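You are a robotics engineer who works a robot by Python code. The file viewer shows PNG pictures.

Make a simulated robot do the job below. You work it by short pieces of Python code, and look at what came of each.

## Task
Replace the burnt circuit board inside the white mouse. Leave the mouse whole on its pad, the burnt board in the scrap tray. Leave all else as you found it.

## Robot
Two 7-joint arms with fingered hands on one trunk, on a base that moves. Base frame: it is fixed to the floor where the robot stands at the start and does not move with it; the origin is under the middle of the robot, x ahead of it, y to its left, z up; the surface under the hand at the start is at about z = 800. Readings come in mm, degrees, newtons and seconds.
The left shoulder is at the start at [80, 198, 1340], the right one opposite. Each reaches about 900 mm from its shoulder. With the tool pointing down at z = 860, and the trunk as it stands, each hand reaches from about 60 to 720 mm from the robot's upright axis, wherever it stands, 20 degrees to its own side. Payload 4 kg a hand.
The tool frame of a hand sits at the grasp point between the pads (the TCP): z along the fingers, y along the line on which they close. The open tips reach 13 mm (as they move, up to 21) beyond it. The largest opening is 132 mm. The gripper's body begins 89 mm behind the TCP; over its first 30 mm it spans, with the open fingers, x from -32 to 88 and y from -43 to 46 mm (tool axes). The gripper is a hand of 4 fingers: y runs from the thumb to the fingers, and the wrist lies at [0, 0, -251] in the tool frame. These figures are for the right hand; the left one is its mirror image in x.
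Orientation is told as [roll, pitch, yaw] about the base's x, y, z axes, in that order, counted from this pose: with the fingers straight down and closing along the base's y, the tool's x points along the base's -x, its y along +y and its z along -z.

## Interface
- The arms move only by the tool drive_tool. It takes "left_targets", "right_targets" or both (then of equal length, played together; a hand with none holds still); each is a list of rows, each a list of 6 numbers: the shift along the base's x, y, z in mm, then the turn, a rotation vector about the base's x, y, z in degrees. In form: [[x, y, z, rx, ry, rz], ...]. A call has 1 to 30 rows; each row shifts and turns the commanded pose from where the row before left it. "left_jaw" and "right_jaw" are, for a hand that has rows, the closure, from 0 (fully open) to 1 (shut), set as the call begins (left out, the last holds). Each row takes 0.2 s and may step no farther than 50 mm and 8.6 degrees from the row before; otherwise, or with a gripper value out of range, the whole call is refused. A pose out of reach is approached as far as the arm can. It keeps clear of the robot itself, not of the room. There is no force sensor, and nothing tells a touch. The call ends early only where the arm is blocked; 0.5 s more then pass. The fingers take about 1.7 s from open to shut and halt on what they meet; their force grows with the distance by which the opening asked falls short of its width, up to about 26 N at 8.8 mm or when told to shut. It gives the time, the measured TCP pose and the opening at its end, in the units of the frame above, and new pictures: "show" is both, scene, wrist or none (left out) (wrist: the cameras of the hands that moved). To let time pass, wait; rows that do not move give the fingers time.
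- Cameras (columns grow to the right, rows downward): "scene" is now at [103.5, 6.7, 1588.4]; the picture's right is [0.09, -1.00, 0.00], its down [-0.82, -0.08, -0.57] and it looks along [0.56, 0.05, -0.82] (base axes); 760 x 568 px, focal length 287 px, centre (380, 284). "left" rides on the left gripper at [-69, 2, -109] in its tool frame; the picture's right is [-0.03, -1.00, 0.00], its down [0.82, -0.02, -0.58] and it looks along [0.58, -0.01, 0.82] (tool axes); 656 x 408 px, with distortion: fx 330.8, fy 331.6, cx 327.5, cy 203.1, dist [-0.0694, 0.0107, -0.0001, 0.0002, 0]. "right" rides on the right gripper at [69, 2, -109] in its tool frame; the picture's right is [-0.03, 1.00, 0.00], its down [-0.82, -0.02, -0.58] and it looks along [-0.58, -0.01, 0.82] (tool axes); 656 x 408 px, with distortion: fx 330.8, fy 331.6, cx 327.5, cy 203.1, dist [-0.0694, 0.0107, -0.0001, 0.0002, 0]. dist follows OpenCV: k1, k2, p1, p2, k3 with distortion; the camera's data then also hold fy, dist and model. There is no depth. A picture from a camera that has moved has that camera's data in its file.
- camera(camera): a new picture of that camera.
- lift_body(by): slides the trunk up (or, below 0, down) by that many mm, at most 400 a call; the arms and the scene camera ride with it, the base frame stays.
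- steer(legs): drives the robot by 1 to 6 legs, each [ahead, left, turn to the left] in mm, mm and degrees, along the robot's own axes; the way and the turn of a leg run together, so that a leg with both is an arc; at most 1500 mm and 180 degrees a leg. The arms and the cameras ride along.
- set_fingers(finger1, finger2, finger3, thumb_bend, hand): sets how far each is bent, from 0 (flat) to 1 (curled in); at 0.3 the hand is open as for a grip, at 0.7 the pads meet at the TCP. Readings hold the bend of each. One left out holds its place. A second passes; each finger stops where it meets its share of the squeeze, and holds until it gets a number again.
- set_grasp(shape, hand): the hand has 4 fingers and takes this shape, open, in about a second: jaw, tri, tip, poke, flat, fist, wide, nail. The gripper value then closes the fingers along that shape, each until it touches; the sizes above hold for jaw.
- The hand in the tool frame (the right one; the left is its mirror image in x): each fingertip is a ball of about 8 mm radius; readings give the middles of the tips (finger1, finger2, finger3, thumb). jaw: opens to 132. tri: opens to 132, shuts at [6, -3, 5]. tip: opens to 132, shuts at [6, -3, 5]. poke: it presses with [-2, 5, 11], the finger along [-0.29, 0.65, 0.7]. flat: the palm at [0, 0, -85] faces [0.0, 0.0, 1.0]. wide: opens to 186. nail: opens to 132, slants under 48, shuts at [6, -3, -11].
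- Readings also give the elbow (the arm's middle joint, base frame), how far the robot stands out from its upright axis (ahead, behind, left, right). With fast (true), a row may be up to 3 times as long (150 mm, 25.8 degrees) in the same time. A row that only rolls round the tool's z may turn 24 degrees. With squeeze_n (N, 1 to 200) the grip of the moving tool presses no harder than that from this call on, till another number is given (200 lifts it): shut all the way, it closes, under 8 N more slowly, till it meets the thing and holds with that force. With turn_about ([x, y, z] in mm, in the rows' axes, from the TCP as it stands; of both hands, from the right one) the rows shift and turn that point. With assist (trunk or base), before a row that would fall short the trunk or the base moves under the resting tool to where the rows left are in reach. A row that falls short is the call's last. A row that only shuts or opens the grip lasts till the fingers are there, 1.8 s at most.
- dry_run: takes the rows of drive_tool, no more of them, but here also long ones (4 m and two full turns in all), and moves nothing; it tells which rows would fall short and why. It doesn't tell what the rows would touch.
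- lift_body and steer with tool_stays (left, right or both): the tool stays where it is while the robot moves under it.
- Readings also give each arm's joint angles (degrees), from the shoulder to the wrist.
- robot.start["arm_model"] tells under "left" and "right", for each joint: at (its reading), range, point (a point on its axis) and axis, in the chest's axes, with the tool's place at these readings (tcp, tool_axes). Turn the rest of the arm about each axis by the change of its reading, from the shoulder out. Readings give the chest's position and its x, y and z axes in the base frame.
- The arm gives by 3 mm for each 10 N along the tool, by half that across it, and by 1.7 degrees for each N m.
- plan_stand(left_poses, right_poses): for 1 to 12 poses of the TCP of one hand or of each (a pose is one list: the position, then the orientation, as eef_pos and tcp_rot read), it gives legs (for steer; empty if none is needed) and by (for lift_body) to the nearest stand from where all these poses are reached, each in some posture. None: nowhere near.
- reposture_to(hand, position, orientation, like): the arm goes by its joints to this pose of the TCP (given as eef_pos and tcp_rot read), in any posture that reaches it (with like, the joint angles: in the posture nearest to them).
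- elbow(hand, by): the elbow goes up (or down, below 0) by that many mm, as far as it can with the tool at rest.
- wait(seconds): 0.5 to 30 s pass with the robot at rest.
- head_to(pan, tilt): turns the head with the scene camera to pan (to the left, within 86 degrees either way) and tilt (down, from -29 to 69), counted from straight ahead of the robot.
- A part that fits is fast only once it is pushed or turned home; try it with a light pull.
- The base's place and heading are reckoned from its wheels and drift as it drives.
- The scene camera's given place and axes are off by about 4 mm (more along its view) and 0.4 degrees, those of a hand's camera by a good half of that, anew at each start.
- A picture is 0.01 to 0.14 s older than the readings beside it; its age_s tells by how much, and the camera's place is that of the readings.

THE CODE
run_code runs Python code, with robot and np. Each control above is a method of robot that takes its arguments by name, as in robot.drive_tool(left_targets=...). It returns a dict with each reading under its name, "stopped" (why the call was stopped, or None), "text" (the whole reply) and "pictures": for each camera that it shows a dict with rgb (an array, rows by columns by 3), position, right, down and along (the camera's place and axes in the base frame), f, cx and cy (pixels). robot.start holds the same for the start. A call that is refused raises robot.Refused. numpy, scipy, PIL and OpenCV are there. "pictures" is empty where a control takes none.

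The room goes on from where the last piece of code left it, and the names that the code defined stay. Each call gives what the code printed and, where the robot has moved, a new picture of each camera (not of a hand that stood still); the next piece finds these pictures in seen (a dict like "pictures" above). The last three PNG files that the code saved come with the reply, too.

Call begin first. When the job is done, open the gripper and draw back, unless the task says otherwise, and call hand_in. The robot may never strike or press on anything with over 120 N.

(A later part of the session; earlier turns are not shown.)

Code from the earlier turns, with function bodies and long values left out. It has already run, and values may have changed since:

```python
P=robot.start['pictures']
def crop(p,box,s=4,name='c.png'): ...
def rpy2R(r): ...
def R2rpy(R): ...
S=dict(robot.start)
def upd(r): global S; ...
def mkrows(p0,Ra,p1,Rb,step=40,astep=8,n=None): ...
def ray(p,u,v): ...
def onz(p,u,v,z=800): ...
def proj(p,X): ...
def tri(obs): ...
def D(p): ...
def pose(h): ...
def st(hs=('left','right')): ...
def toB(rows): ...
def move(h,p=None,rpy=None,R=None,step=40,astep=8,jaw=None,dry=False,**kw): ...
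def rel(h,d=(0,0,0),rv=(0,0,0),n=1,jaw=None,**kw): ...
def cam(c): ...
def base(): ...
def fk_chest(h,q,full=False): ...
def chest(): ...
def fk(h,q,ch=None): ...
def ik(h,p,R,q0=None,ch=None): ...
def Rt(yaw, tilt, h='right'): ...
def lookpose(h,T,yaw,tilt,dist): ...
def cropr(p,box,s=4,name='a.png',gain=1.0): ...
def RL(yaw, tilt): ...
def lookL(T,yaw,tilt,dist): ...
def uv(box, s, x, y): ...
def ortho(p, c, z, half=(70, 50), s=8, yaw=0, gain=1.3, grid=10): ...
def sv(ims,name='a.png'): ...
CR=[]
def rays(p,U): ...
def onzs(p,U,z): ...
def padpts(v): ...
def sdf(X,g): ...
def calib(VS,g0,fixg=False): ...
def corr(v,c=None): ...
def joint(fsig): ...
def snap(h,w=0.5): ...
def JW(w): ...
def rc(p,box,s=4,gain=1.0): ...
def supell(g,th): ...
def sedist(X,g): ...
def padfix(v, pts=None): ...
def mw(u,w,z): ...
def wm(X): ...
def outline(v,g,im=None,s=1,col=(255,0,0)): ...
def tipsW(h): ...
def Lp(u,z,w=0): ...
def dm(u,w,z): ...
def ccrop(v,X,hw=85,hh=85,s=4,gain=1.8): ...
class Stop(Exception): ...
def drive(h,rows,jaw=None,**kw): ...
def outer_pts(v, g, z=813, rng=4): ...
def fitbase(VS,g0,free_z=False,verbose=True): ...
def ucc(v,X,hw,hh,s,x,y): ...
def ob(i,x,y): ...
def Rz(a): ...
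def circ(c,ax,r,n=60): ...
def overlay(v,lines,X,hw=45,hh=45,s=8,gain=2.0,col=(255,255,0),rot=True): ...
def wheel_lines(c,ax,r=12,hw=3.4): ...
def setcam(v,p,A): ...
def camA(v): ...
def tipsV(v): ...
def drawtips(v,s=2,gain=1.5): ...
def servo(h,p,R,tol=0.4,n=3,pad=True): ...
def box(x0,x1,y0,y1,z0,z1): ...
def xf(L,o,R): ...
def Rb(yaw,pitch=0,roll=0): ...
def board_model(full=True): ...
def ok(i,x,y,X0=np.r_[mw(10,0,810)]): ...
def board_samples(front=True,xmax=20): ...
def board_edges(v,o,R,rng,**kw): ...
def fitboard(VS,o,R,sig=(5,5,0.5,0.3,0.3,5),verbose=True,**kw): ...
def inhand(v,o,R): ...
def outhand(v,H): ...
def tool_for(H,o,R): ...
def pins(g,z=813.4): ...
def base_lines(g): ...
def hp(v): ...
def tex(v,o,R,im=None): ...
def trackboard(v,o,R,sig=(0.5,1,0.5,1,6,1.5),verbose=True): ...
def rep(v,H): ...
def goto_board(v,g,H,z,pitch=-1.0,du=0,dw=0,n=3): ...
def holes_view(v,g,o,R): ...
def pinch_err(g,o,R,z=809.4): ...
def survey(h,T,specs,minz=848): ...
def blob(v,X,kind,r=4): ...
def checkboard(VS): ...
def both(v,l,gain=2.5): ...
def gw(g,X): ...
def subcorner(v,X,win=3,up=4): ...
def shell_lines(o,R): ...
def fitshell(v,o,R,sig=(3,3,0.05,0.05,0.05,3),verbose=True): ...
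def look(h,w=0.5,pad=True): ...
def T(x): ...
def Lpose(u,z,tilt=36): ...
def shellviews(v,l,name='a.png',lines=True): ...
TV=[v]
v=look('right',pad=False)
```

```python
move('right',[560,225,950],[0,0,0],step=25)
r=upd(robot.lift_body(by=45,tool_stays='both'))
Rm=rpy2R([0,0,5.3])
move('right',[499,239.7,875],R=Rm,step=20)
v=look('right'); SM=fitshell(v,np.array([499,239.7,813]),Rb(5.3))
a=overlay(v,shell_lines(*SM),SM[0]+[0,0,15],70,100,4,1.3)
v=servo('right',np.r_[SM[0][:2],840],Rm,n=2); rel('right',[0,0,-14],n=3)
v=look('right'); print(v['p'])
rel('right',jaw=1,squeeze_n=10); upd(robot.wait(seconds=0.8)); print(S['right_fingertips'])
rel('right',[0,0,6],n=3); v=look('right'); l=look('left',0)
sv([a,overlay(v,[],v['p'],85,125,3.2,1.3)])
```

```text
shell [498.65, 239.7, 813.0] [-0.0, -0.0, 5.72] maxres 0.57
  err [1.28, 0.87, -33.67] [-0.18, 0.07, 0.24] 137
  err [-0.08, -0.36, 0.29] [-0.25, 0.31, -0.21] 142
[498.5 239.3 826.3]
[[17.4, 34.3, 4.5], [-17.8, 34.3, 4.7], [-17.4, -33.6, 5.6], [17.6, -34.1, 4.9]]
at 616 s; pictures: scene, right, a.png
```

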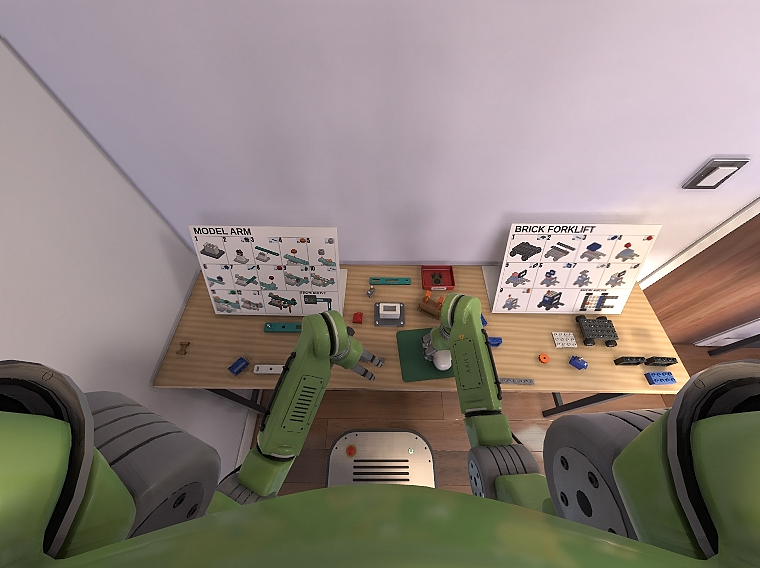

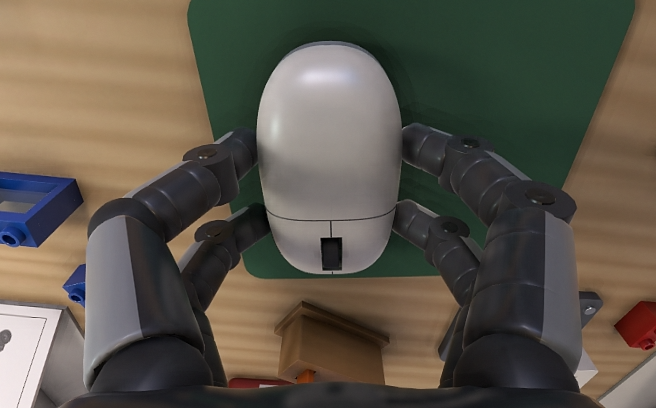

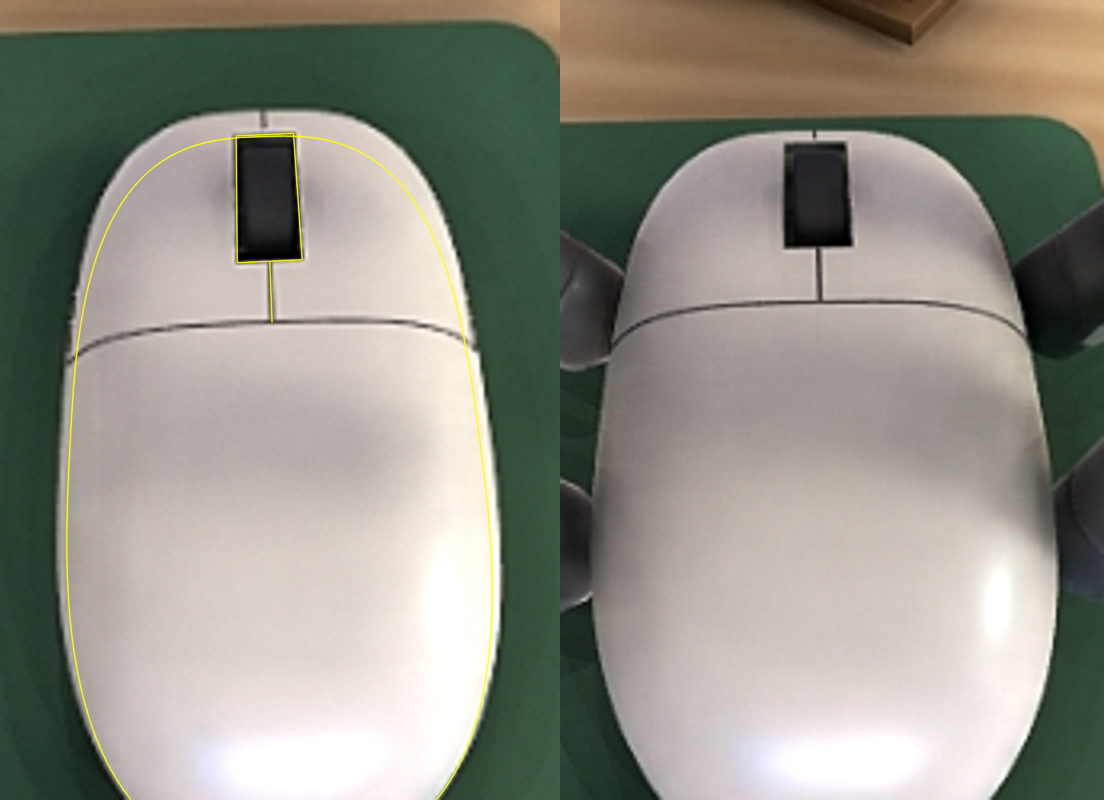

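```python
rel('right',[16,37,0],n=5); v=look('right'); print(v['p'])
rel('right',[0,0,825.9-v['p'][2]],n=4); upd(robot.wait(seconds=0.5))
rel('right',jaw=JW(80)); upd(robot.wait(seconds=0.5)); rel('right',[0,0,65],n=5); rel('right',jaw=0)
outs=[]
for ref in (CR[8],CR[0]):
    p=ref['tp']; R=ref['tR']
    move('right',p+[0,0,20],R=R,step=20,astep=7); move('right',p,R=R); outs.append((corr(ref),look('right')))
sv(np.vstack([np.hstack([overlay(x,[],[515,277,825],90,65,4,1.3) for x in pr]) for pr in outs]))
```

```text
[515.7 276.5 831.4]
at 631 s; pictures: scene, right, a.png
```

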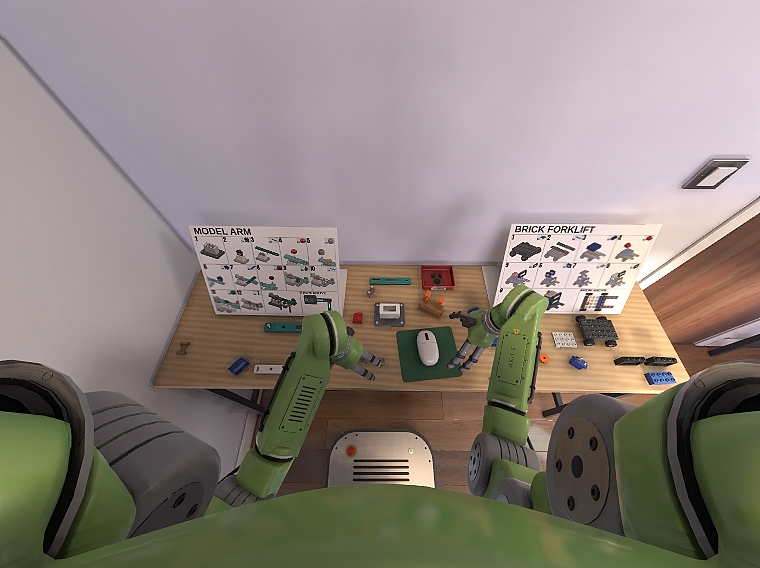

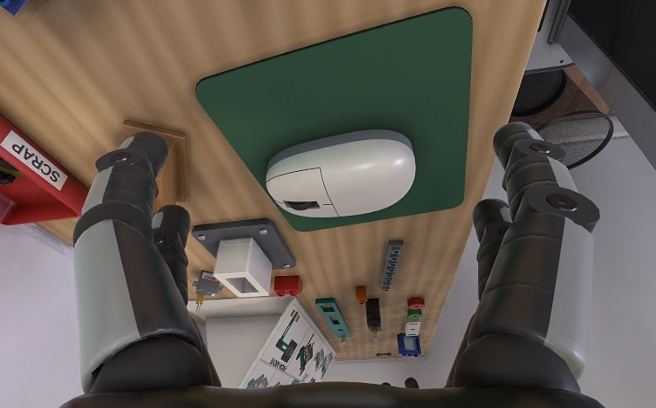

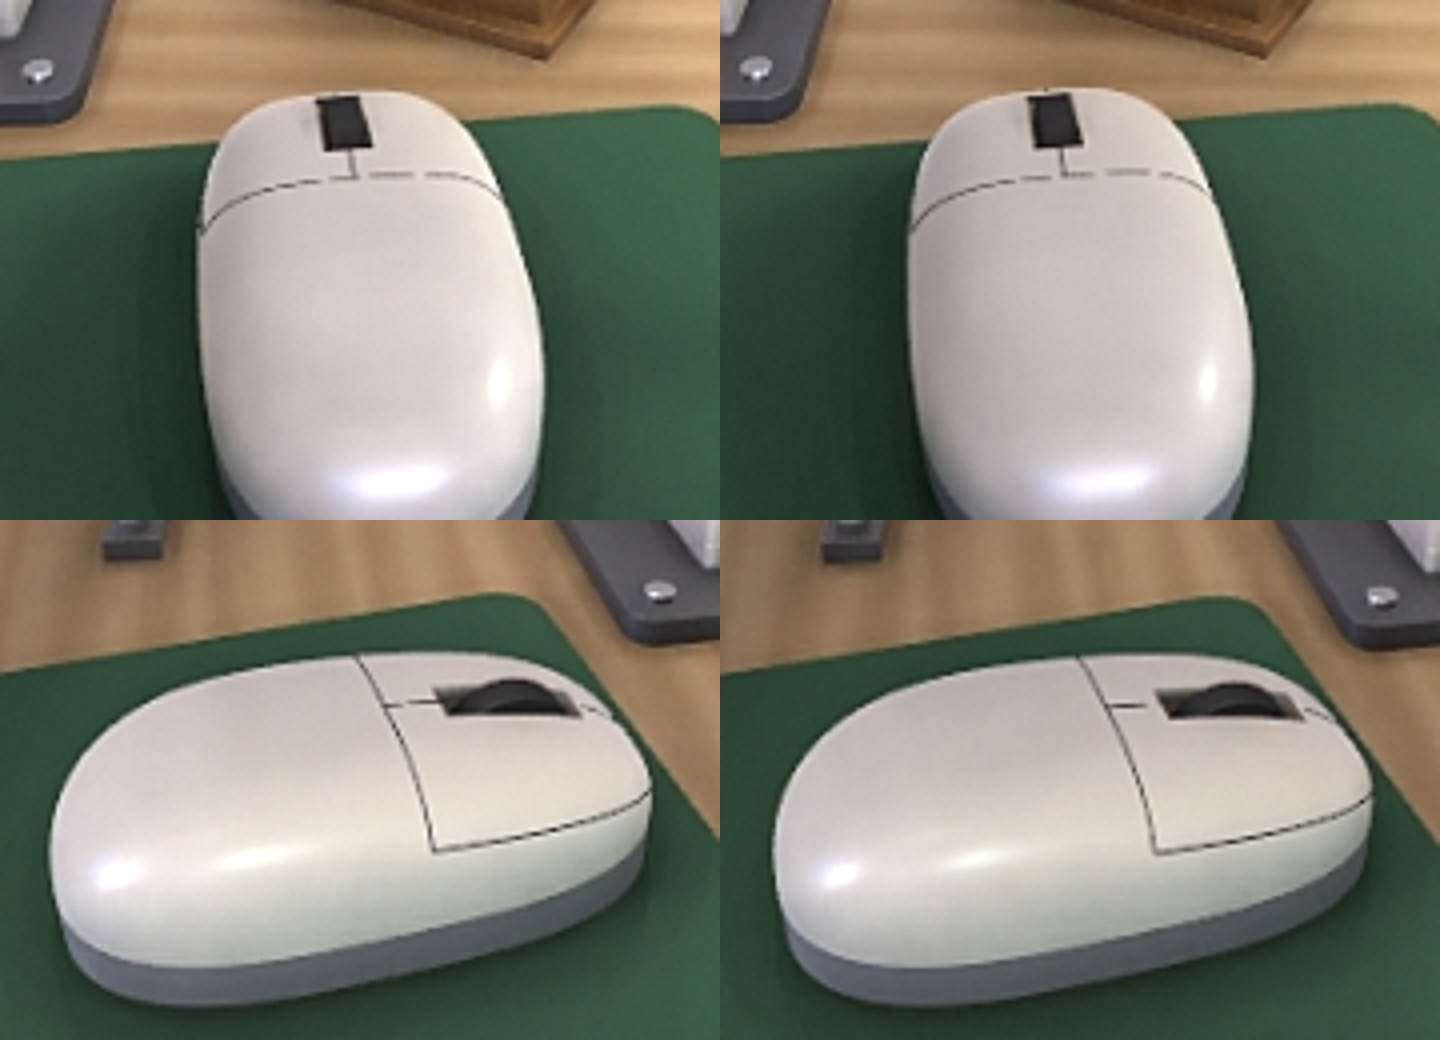

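```python
rel('right',[0,-15,50],n=3); move('right',[490,130,960],[0,0,10],step=20)
move('left',[480,600,965],R=RL(0,0),step=20)
upd(robot.steer(legs=[[-150,-60,0]]))
r=upd(robot.head_to(pan=3,tilt=50)); s=cam('scene'); st()
sv(np.vstack([ortho(D(P['scene']),(610,300),805,half=(230,800),s=0.9,grid=0,gain=1.1),ortho(s,(610,300),805,half=(230,800),s=0.9,grid=0,gain=1.1)]))
```

```text
left [325.2 542.8 965.8] [  0.2   0.  180. ] w 131.7 j [-3.5, -29.8, 43.2, 101.8, 114.2, 154.8, 27.8]
right [340.3  70.5 961.7] [-0.1 -0.1 10.2] w 131.6 j [17.8, -24.1, 42.5, 96.2, 116.2, 152.2, -2.0]
at 639 s; pictures: scene, right, left, a.png
```

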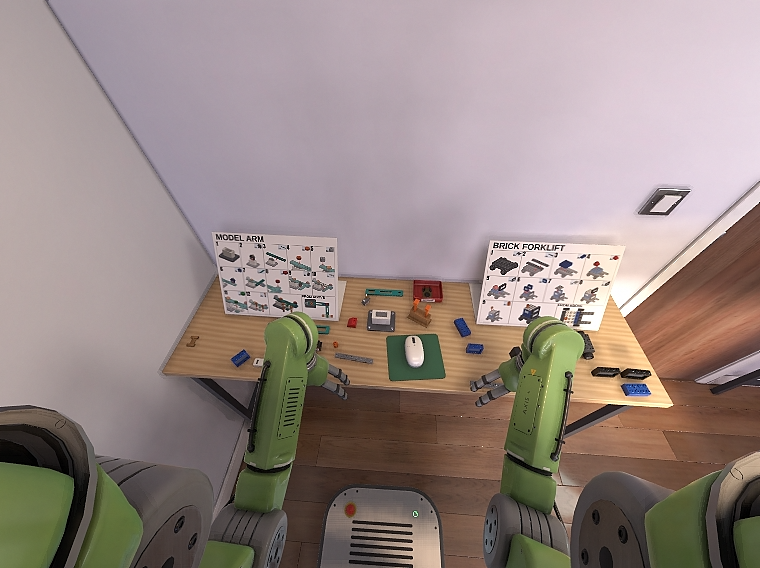

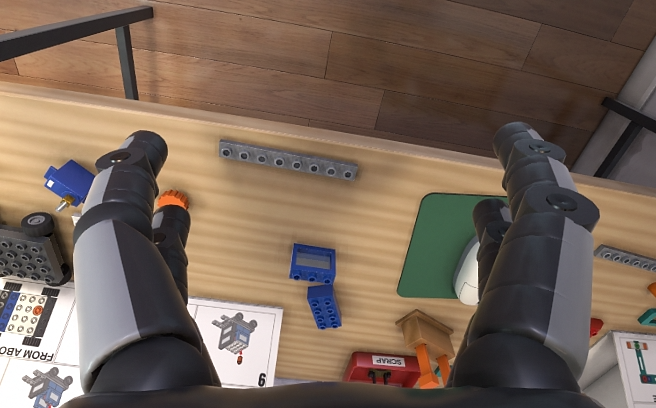

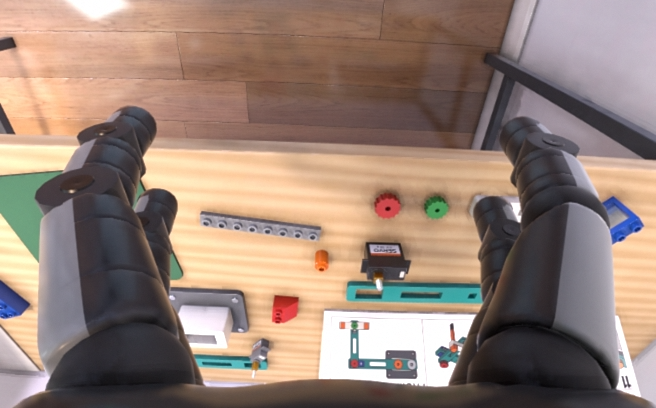

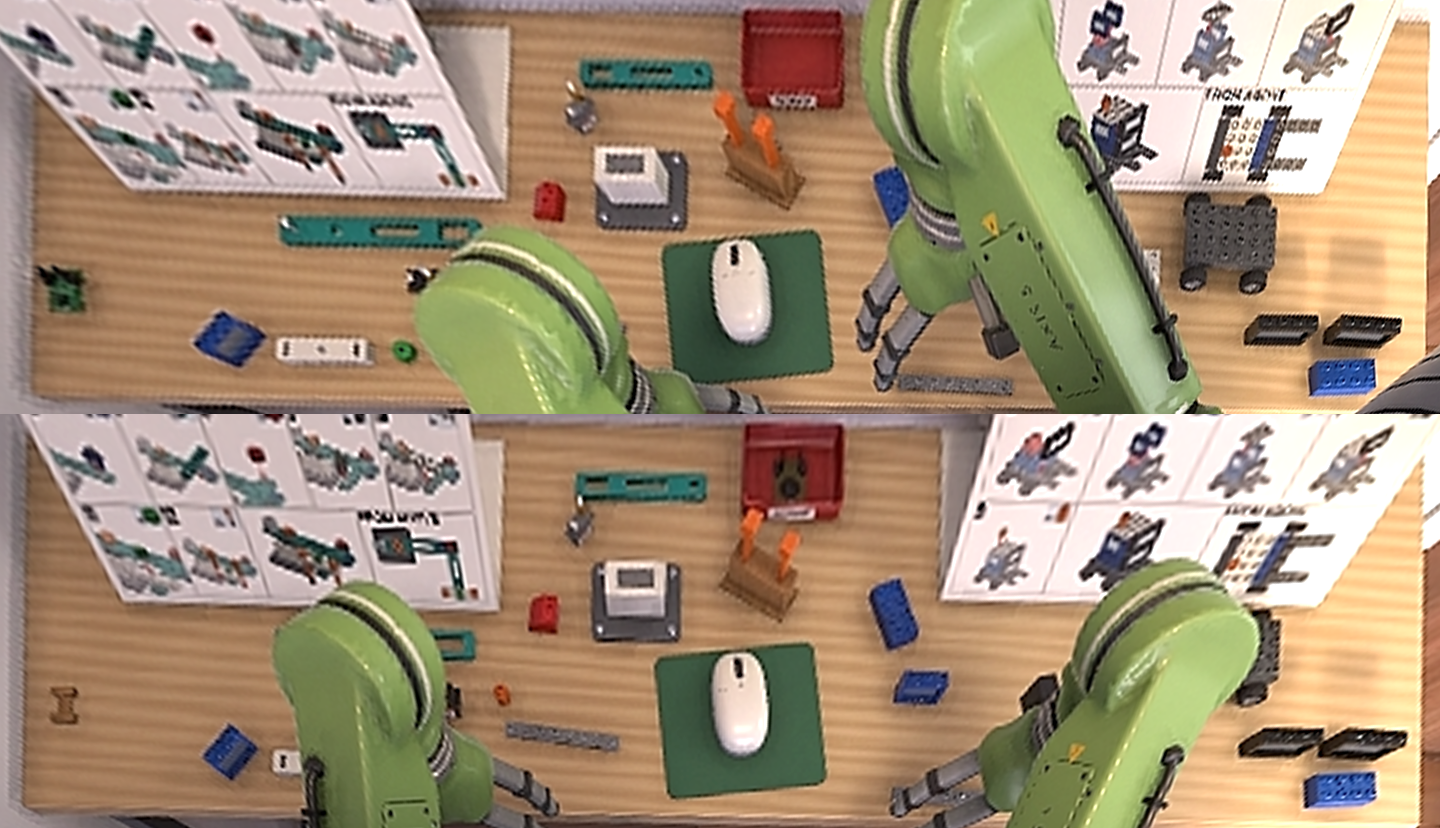

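Request:
hand_in()

```text
Handed in.
```

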